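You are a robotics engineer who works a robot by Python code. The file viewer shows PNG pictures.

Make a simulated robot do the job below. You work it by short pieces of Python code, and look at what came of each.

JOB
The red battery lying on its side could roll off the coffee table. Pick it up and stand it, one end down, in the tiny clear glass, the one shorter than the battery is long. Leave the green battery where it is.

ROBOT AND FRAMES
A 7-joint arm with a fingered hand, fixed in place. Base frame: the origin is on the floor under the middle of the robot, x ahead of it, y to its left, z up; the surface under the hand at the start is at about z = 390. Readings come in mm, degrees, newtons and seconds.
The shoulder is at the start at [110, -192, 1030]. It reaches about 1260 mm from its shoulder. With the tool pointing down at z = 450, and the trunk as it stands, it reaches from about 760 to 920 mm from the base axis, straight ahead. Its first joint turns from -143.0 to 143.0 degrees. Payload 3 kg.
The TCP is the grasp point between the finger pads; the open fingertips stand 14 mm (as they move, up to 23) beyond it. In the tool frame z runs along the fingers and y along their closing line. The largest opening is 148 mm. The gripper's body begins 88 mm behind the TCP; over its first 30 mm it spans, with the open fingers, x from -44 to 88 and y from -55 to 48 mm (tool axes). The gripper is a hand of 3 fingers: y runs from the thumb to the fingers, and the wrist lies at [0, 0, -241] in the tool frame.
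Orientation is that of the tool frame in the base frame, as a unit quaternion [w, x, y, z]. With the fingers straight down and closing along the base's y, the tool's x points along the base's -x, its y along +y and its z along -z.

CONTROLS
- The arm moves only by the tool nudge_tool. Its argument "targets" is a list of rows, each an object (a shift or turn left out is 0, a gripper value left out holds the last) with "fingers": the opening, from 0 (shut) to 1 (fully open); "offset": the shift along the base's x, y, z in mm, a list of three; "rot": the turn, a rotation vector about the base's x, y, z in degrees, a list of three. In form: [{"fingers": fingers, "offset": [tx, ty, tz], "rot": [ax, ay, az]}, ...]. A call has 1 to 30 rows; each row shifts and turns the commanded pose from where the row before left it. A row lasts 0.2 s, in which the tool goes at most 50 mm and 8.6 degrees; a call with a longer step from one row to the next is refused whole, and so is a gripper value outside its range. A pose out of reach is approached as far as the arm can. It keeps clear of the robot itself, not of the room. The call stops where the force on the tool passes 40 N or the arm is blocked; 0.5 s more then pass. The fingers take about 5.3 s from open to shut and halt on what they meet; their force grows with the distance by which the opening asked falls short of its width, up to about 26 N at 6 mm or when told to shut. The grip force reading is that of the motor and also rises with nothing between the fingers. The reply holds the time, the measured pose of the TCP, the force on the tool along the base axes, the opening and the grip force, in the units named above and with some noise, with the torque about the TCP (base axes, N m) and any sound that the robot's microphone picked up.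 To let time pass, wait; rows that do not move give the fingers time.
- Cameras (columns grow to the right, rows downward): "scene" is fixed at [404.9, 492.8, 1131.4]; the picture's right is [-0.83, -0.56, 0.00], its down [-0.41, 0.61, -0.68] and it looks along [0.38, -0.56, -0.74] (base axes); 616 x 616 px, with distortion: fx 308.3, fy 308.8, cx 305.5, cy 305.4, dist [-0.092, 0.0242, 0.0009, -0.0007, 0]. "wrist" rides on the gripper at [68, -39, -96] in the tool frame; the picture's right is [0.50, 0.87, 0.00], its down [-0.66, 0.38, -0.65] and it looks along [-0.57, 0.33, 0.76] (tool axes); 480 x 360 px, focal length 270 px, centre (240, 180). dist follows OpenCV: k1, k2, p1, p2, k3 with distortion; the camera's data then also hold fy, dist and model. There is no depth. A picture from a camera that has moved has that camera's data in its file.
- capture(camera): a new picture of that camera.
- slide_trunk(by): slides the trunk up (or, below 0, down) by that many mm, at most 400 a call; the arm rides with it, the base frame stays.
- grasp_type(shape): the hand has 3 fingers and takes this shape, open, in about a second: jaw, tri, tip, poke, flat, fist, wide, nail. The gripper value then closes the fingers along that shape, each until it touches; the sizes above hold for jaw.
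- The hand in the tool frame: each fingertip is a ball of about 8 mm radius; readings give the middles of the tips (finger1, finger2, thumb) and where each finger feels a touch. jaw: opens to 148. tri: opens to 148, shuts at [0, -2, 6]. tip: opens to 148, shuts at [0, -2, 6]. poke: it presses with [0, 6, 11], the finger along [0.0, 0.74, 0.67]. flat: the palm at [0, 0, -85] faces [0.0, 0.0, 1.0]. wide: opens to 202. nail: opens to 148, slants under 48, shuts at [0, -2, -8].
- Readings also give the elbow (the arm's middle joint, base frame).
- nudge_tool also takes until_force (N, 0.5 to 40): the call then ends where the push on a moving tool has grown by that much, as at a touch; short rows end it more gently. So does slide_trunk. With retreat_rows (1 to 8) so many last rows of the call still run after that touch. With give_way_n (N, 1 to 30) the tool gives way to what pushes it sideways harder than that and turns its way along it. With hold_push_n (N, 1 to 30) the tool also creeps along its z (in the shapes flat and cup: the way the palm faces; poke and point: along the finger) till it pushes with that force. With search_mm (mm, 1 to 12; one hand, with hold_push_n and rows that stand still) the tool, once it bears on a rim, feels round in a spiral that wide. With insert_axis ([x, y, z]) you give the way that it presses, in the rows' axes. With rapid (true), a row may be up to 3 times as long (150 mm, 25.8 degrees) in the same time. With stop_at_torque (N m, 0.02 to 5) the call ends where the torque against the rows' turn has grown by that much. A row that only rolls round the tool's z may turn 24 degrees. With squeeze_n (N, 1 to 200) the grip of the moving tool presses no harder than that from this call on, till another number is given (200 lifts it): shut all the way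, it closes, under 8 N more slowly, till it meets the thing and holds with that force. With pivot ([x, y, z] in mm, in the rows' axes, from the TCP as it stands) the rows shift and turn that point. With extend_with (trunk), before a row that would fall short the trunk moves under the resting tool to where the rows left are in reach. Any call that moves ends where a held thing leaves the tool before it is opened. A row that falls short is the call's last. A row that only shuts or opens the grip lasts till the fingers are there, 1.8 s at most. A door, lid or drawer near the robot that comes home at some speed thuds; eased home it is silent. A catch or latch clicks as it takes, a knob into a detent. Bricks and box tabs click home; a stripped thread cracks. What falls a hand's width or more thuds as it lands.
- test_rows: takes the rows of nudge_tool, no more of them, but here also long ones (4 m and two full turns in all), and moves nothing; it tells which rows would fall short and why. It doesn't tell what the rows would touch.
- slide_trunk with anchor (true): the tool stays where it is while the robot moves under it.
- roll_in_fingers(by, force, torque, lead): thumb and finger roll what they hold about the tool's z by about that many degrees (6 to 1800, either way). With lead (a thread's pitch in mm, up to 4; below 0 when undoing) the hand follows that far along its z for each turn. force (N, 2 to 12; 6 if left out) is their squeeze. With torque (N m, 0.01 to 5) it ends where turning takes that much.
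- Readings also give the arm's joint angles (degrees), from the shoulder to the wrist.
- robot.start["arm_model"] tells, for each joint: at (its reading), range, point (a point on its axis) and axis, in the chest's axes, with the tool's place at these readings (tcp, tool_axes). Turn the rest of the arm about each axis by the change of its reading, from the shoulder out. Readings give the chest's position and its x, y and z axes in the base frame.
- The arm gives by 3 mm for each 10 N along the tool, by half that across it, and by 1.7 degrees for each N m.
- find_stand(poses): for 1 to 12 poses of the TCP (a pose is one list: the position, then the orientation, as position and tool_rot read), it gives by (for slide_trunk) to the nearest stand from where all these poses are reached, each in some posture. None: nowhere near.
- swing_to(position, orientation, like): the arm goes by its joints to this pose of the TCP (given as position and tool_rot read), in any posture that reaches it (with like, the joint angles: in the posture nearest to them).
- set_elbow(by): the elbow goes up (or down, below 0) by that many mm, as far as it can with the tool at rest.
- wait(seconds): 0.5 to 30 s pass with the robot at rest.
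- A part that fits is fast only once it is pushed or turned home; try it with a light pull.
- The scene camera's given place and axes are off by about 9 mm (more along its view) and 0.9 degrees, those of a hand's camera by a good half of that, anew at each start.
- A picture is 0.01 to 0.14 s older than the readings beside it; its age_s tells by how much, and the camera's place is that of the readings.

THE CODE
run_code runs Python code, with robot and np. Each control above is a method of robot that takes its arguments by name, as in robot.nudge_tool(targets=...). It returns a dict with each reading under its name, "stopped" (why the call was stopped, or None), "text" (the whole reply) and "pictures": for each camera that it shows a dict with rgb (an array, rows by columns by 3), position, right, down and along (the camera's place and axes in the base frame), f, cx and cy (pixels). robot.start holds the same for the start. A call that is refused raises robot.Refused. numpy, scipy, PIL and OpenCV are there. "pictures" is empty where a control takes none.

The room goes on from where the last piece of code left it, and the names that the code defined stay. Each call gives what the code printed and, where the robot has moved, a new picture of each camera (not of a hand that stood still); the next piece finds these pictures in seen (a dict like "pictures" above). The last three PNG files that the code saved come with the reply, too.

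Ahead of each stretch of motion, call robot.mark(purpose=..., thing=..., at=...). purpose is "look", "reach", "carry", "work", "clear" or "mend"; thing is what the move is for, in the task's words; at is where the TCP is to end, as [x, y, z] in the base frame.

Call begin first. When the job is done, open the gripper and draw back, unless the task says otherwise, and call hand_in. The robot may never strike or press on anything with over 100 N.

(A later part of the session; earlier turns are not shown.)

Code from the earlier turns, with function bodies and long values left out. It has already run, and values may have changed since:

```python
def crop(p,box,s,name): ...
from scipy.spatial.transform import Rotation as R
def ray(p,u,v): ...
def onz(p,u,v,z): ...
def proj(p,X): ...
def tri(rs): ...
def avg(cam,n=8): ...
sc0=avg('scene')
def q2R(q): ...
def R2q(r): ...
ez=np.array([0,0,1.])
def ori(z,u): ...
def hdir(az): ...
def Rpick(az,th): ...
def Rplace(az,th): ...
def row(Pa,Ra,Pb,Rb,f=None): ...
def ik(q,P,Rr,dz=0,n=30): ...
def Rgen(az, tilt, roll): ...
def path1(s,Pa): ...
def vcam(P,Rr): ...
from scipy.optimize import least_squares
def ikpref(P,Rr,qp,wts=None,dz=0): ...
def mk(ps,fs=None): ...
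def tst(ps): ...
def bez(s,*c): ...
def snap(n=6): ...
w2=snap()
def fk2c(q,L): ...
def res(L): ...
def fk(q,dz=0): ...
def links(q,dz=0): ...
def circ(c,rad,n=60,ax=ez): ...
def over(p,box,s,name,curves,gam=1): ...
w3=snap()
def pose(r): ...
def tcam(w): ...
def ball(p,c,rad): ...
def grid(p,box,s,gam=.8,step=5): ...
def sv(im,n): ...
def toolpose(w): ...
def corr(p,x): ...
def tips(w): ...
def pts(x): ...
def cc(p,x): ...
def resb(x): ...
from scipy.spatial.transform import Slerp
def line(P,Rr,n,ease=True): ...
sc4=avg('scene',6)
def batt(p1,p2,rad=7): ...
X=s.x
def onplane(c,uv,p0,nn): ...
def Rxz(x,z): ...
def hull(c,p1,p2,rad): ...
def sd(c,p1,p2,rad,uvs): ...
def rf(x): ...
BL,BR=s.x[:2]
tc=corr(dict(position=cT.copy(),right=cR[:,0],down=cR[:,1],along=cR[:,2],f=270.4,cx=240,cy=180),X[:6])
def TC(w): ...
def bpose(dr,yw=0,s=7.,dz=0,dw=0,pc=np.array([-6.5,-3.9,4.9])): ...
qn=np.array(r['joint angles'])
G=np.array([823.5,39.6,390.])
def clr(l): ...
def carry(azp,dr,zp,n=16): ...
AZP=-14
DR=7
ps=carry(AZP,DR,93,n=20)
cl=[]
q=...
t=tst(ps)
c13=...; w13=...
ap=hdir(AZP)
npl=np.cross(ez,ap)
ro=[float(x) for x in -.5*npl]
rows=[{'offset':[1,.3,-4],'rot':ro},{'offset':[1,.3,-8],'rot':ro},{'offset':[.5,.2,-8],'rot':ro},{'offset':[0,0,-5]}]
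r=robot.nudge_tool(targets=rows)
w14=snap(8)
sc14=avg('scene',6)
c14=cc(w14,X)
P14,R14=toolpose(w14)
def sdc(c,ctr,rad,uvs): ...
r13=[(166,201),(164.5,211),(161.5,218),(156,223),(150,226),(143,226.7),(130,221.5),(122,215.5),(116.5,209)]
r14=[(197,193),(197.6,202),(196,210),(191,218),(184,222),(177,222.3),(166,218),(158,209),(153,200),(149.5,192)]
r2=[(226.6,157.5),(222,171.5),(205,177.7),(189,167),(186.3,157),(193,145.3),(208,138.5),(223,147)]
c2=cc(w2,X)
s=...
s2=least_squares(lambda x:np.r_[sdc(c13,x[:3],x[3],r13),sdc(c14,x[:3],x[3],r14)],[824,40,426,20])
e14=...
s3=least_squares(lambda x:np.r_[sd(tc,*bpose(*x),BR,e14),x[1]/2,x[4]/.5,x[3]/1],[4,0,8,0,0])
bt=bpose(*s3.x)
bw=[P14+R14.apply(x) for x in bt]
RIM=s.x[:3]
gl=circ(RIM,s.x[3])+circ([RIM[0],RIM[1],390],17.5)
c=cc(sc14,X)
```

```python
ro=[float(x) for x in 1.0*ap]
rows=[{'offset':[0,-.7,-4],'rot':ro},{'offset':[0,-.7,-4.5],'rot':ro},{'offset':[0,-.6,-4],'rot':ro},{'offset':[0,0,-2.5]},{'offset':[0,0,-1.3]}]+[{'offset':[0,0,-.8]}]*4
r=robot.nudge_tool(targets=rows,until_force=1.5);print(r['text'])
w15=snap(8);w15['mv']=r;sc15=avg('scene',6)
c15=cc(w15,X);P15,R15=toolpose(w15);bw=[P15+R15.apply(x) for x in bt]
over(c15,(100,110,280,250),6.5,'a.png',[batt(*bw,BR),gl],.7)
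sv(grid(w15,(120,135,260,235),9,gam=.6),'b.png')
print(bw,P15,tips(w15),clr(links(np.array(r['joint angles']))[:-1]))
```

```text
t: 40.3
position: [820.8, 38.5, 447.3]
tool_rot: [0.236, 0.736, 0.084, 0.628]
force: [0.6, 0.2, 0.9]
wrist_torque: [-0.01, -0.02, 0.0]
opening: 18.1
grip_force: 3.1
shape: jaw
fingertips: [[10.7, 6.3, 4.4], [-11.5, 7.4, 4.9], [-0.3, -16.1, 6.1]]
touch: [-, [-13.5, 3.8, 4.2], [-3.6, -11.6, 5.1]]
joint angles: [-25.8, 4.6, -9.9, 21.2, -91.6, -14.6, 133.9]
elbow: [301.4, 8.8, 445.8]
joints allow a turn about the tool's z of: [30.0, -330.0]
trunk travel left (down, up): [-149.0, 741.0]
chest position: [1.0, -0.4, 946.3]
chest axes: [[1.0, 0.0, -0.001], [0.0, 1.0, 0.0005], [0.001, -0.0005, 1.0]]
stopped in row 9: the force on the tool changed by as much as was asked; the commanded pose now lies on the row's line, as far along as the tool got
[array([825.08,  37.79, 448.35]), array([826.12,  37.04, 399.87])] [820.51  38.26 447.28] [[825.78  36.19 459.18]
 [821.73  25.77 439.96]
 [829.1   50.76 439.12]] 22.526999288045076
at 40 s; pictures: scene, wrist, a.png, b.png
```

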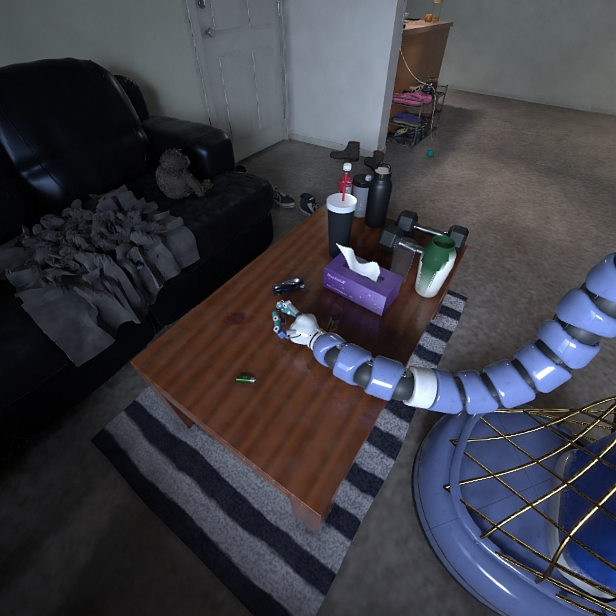

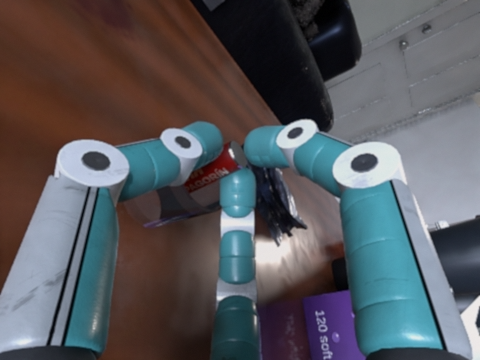

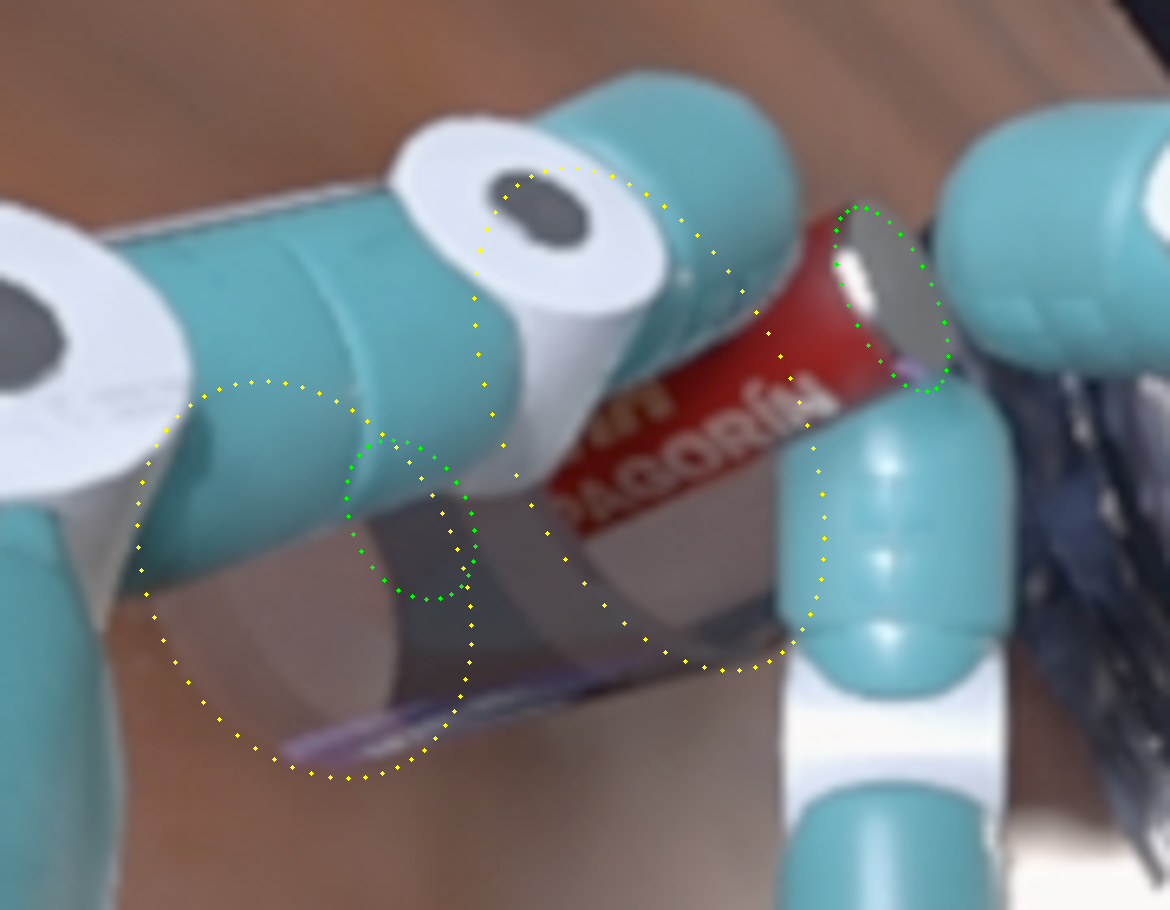

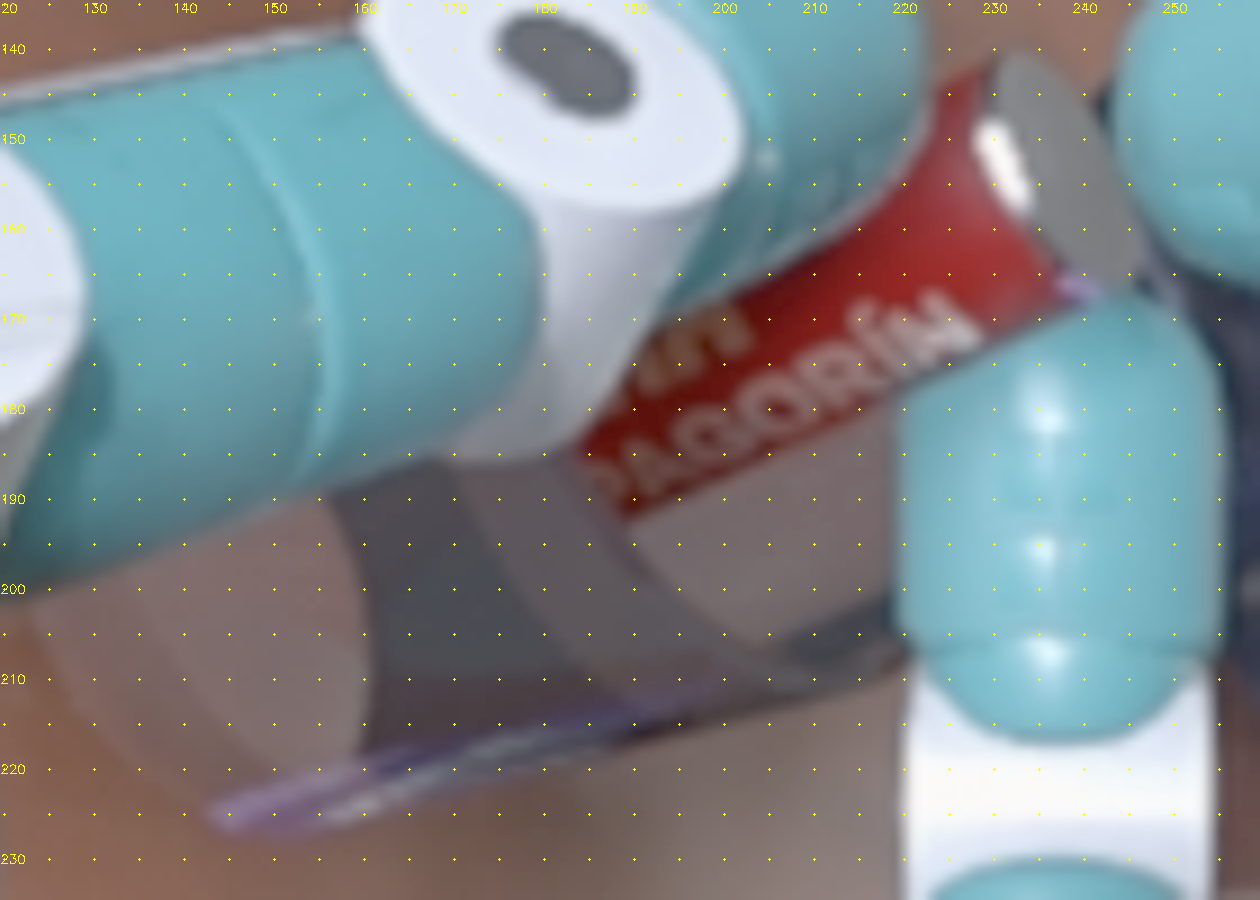

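```python
robot.mark(purpose='clear',thing='red battery',at=[770,52,540])
rows=[{'offset':[0,0,1.1],'fingers':.15},{'offset':[0,0,1.5],'fingers':.18},{'offset':[0,0,2],'fingers':.215},{'offset':[0,0,3],'fingers':.25},{'offset':[0,0,4],'fingers':.28}]
r=robot.nudge_tool(targets=rows);print(r['text'])
w16=snap(8);w16['mv']=r;sc16=avg('scene',6)
c16=cc(w16,X);P16,R16=toolpose(w16)
over(c16,(100,100,300,250),6,'a.png',[batt(*bw,BR),gl],.7)
c=cc(sc16,X);over(c,(255,285,315,345),16,'b.png',[batt(*bw,BR),gl],.6)
print(P16,tips(w16))
```

```text
t: 41.7
position: [822.6, 39.2, 458.3]
tool_rot: [0.236, 0.737, 0.084, 0.628]
force: [0.3, 0.7, -0.2]
wrist_torque: [-0.01, -0.01, 0.04]
opening: 41.2
grip_force: 0.1
shape: jaw
fingertips: [[23.7, 14.4, 5.3], [-23.6, 13.8, 6.0], [-0.3, -27.6, 6.3]]
joint angles: [-25.4, 4.6, -10.5, 21.6, -91.0, -14.5, 131.4]
elbow: [301.9, 14.4, 448.0]
joints allow a turn about the tool's z of: [40.0, -330.0]
trunk travel left (down, up): [-149.0, 741.0]
chest position: [1.0, -0.4, 946.3]
chest axes: [[1.0, 0.0, -0.0011], [0.0, 1.0, 0.0005], [0.0011, -0.0005, 1.0]]
[821.73  39.68 458.81] [[829.06  35.77 485.79]
 [820.54  16.25 443.55]
 [832.43  62.2  445.41]]
at 42 s; pictures: scene, wrist, a.png, b.png
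```

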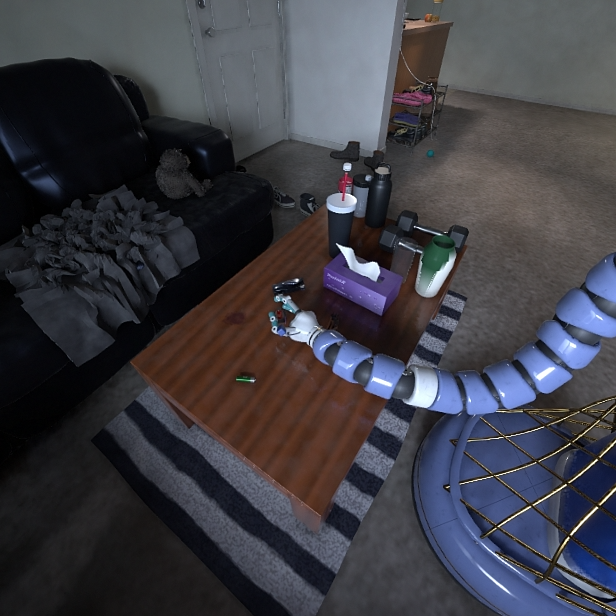

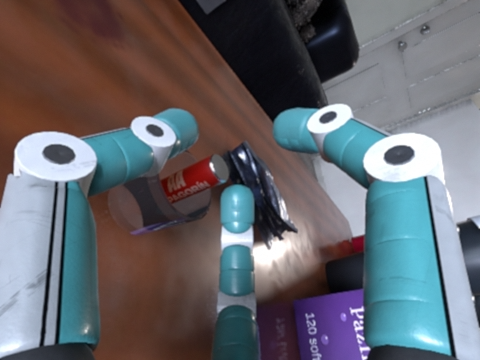

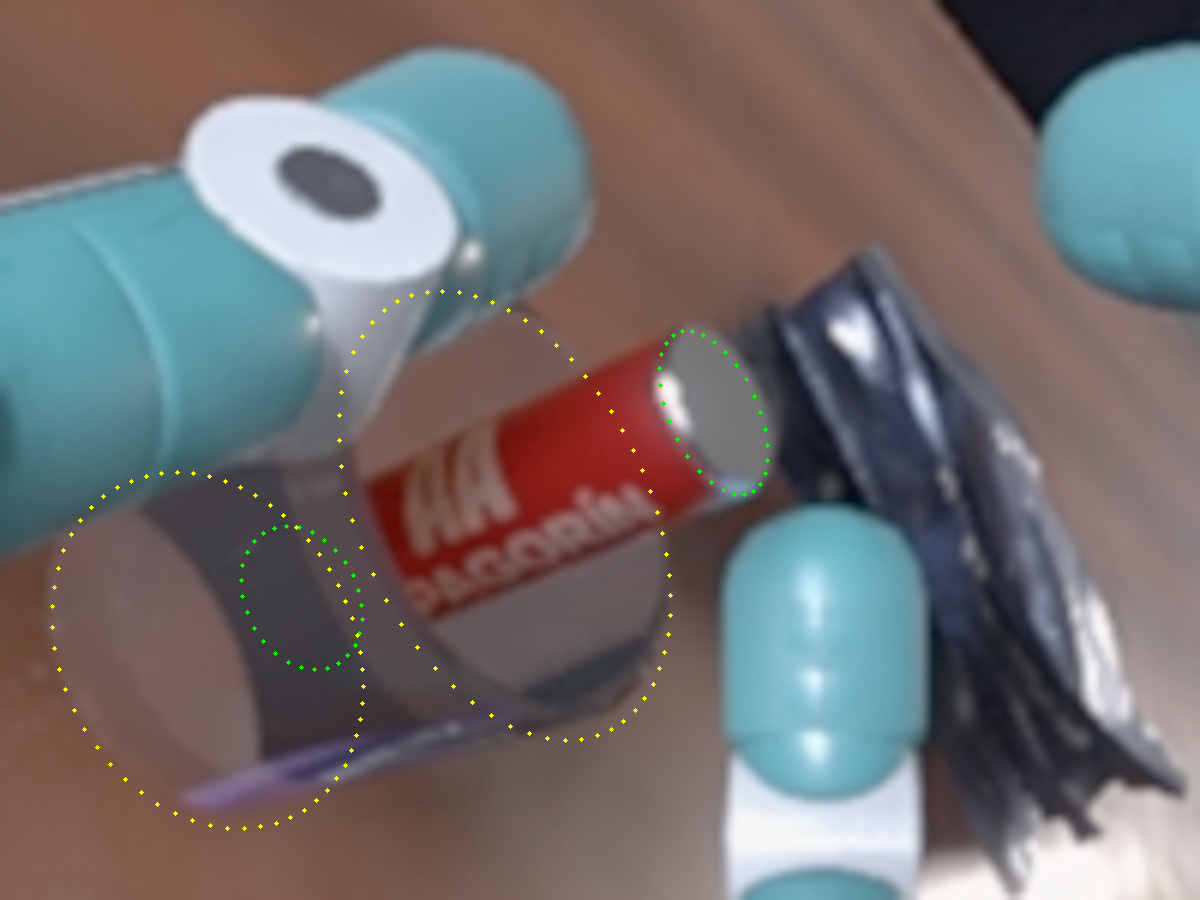

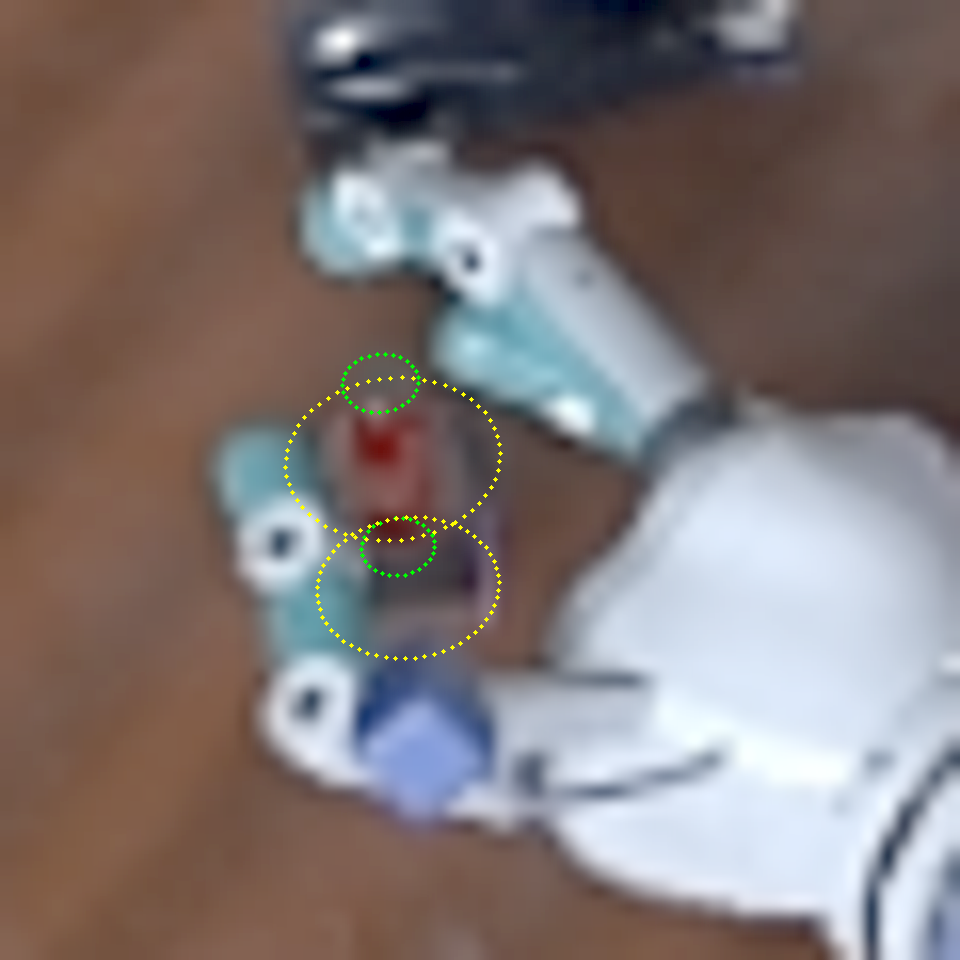

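```python
cmd=(P16,R16)
Pe=np.array([790,47,570.]);Re=R.from_rotvec(20*npl,degrees=True)*R16
sl=Slerp([0,1],R.concatenate([R16,Re]));N=12
ps=[(bez(u,P16,P16+[0,0,60],Pe),sl(u)) for u in (lambda t:.5*t+.5*(3*t*t-2*t**3))(np.linspace(0,1,N+1))]
t=tst(ps);print(t)
if 'every row' in t:
    robot.mark(purpose='clear',thing='red battery',at=[790,47,570])
    r=robot.nudge_tool(targets=mk(ps,[.28+.038*(i+1) for i in range(N)]));print(r['text'])
    w17=snap(6);w17['mv']=r;sc17=avg('scene',6);c17=cc(w17,X)
    over(c17,(0,0,480,360),2.4,'a.png',[batt(*bw,BR)],.75)
    sv(np.hstack([grid(sc0,(215,150,480,440),2.8,step=50),grid(sc17,(215,150,480,440),2.8,step=50)]),'b.png')
    c=cc(sc17,X);over(c,(255,285,315,345),16,'c.png',[batt(*bw,BR),gl],.6)
```

```text
every row is in reach
t: 44.4
position: [790.0, 45.5, 569.0]
tool_rot: [0.186, 0.839, 0.096, 0.502]
force: [-0.2, -0.4, 0.7]
wrist_torque: [-0.05, 0.02, -0.02]
opening: 106.2
grip_force: 0.1
shape: jaw
fingertips: [[54.1, 31.1, 6.2], [-53.7, 30.6, 5.5], [0.5, -62.2, 5.7]]
joint angles: [-22.9, 6.3, -27.1, 27.7, -80.9, -19.2, 80.9]
elbow: [292.2, 105.2, 589.8]
joints allow a turn about the tool's z of: [90.0, -310.0]
trunk travel left (down, up): [-149.0, 741.0]
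chest position: [1.0, -0.2, 946.1]
chest axes: [[1.0, 0.0, -0.001], [0.0, 1.0, 0.0003], [0.001, -0.0003, 1.0]]
at 44 s; pictures: scene, wrist, a.png, b.png, c.png
```

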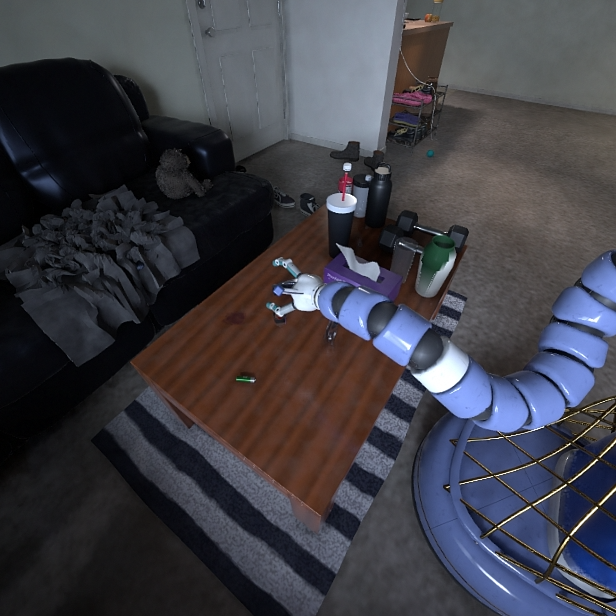

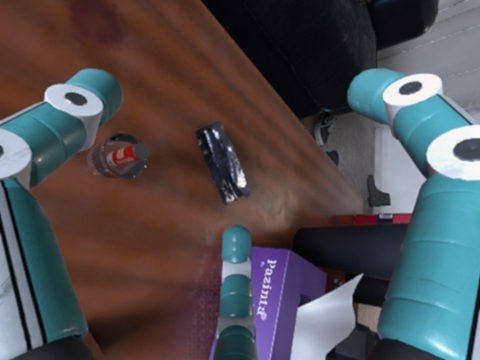

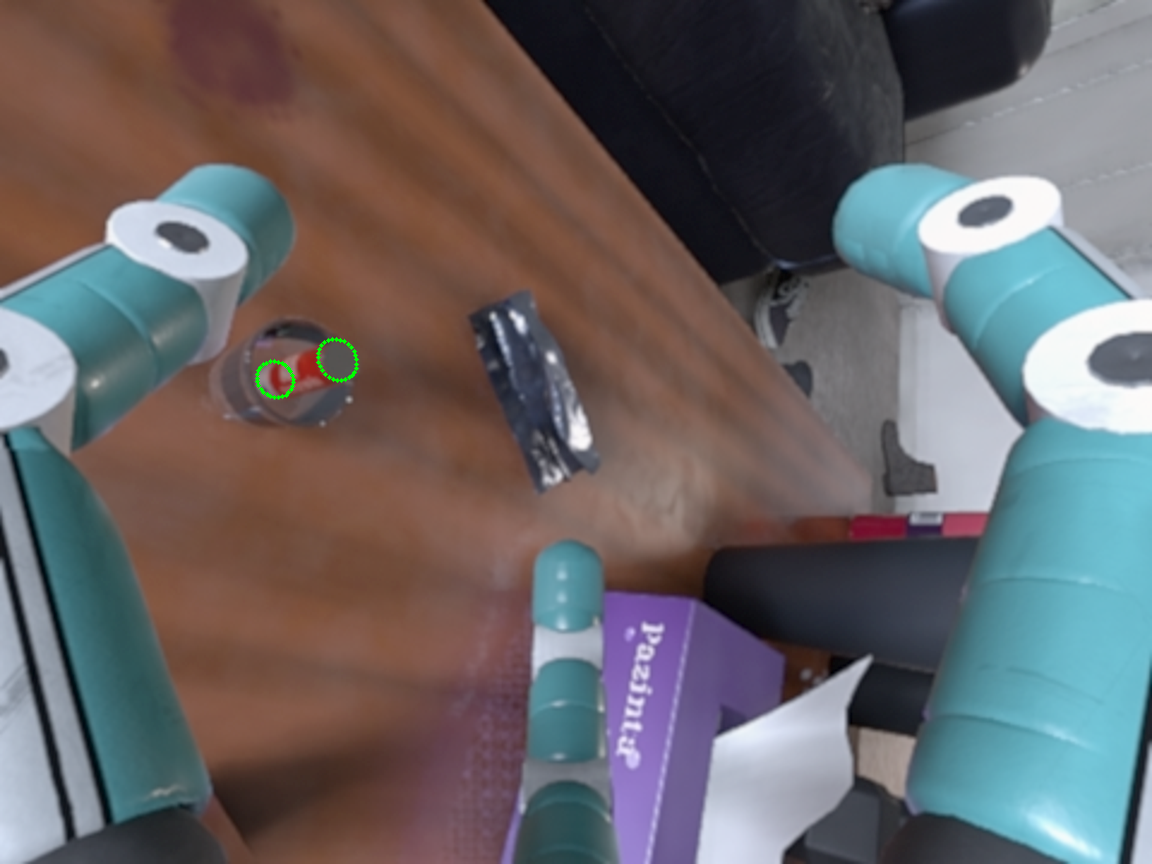

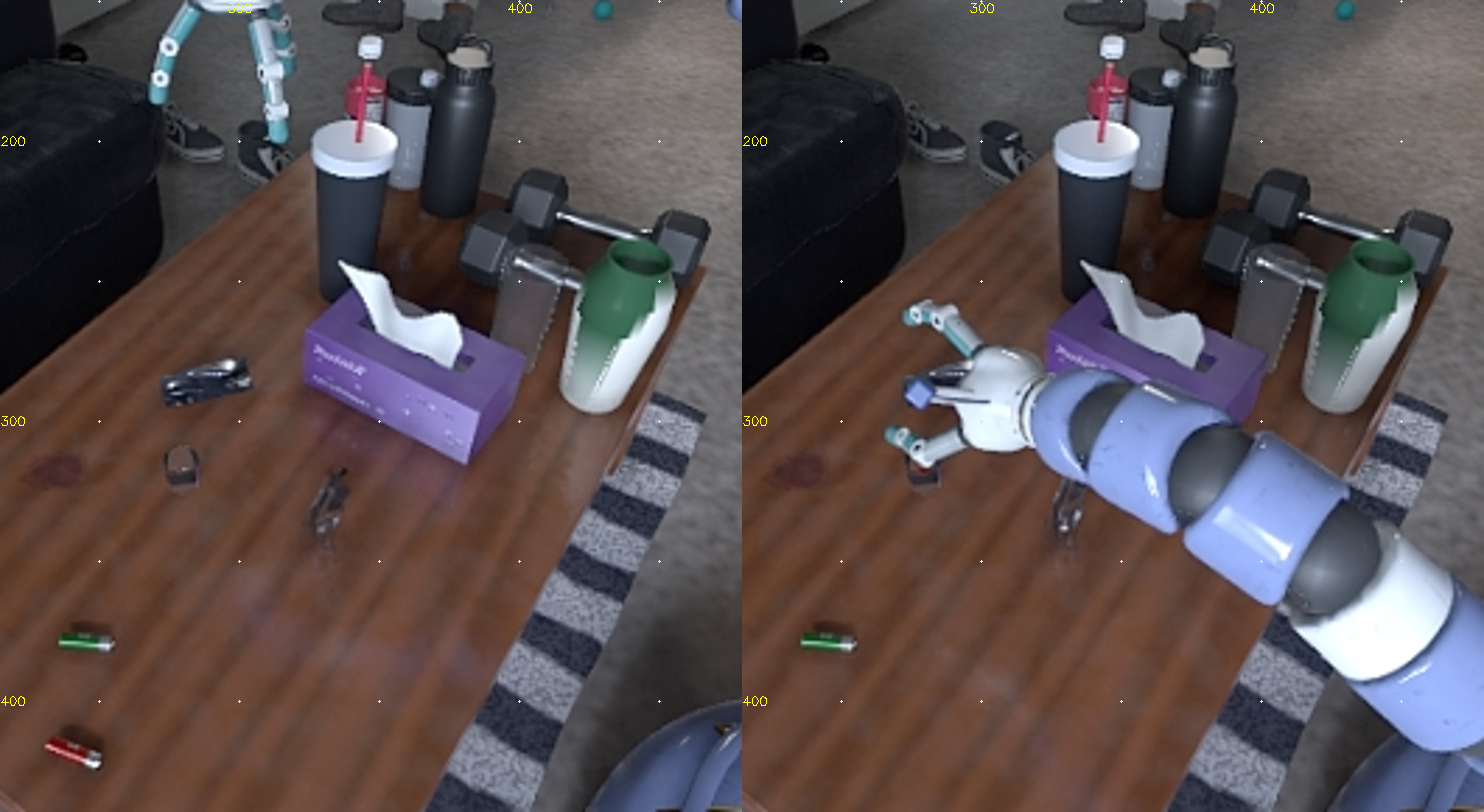

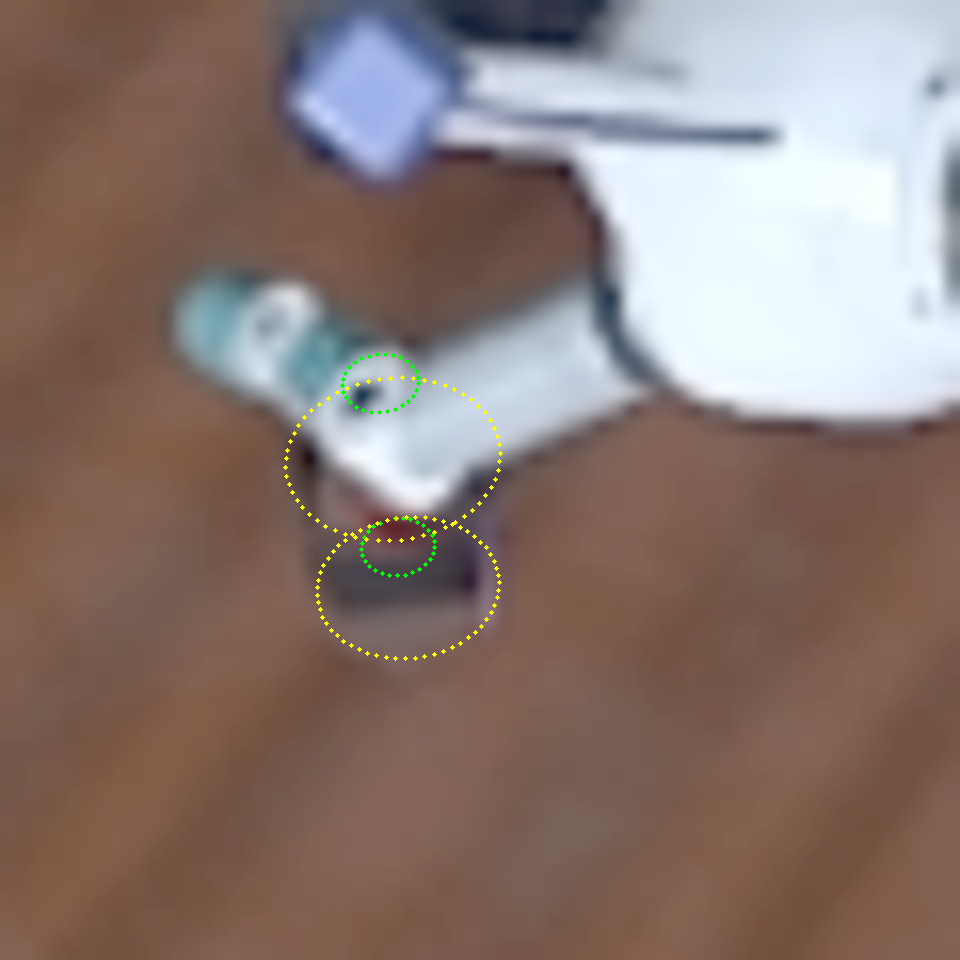

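```python
sv(np.vstack([np.hstack([grid(p,(312,310,352,350),9,gam=.6) for p in (sc0,sc4,sc16,sc17)]),np.hstack([grid(p,(225,360,265,400),9,gam=.6) for p in (sc0,sc4,sc16,sc17)])]),'a.png')
crop(w17,(75,115,175,195),10,'b.png')
```

```text
at 44 s; pictures: a.png, b.png
```

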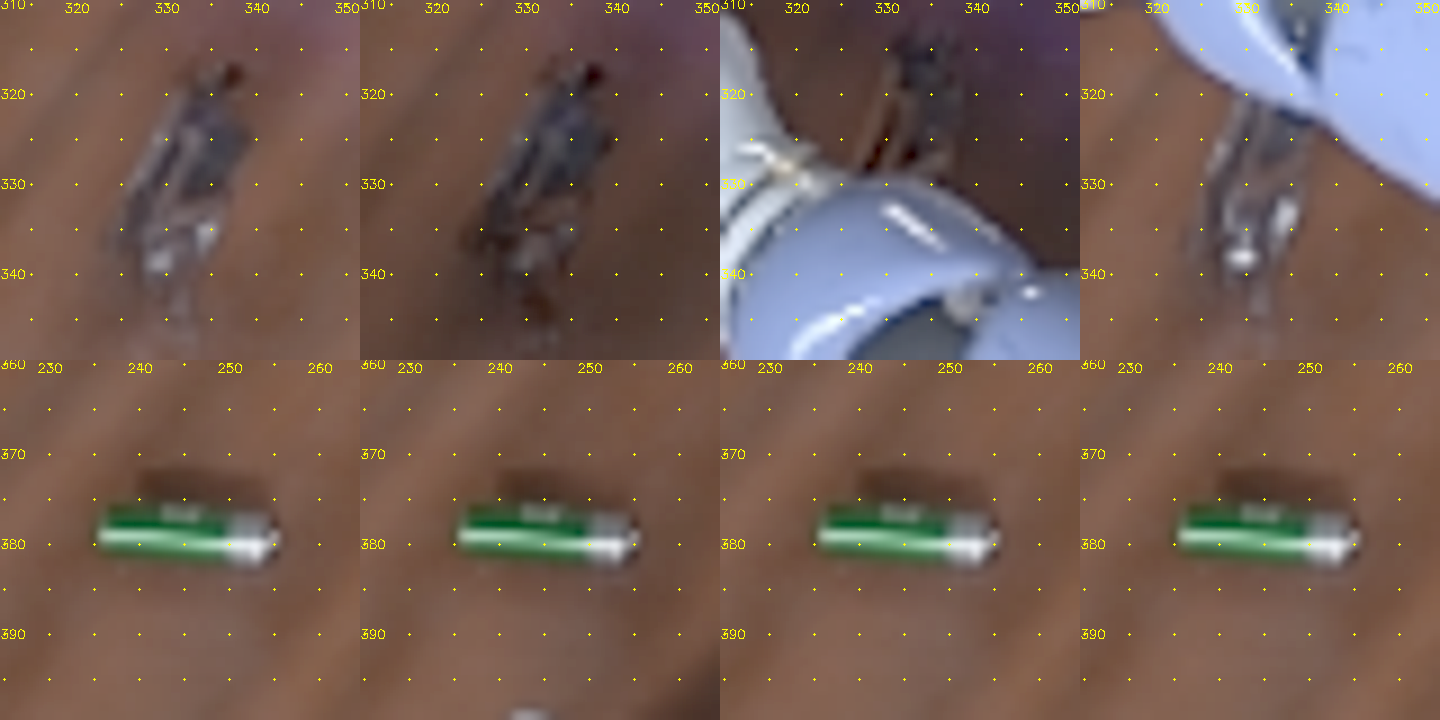

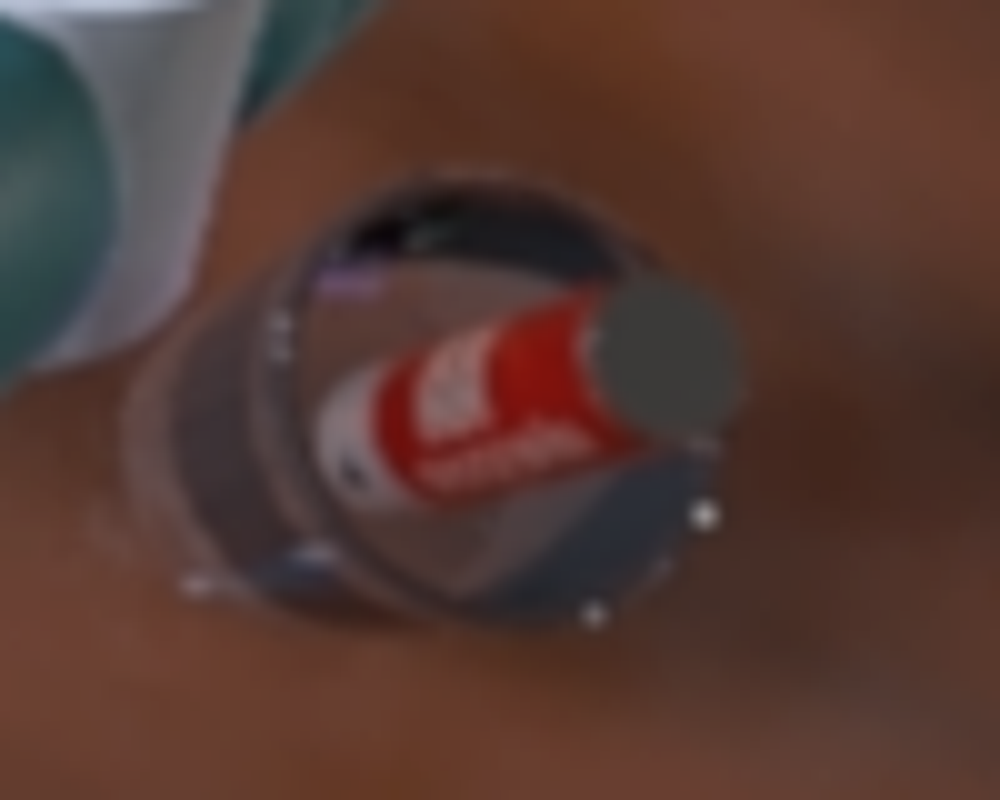

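Request:
hand_in()

```text
Handed in.
```

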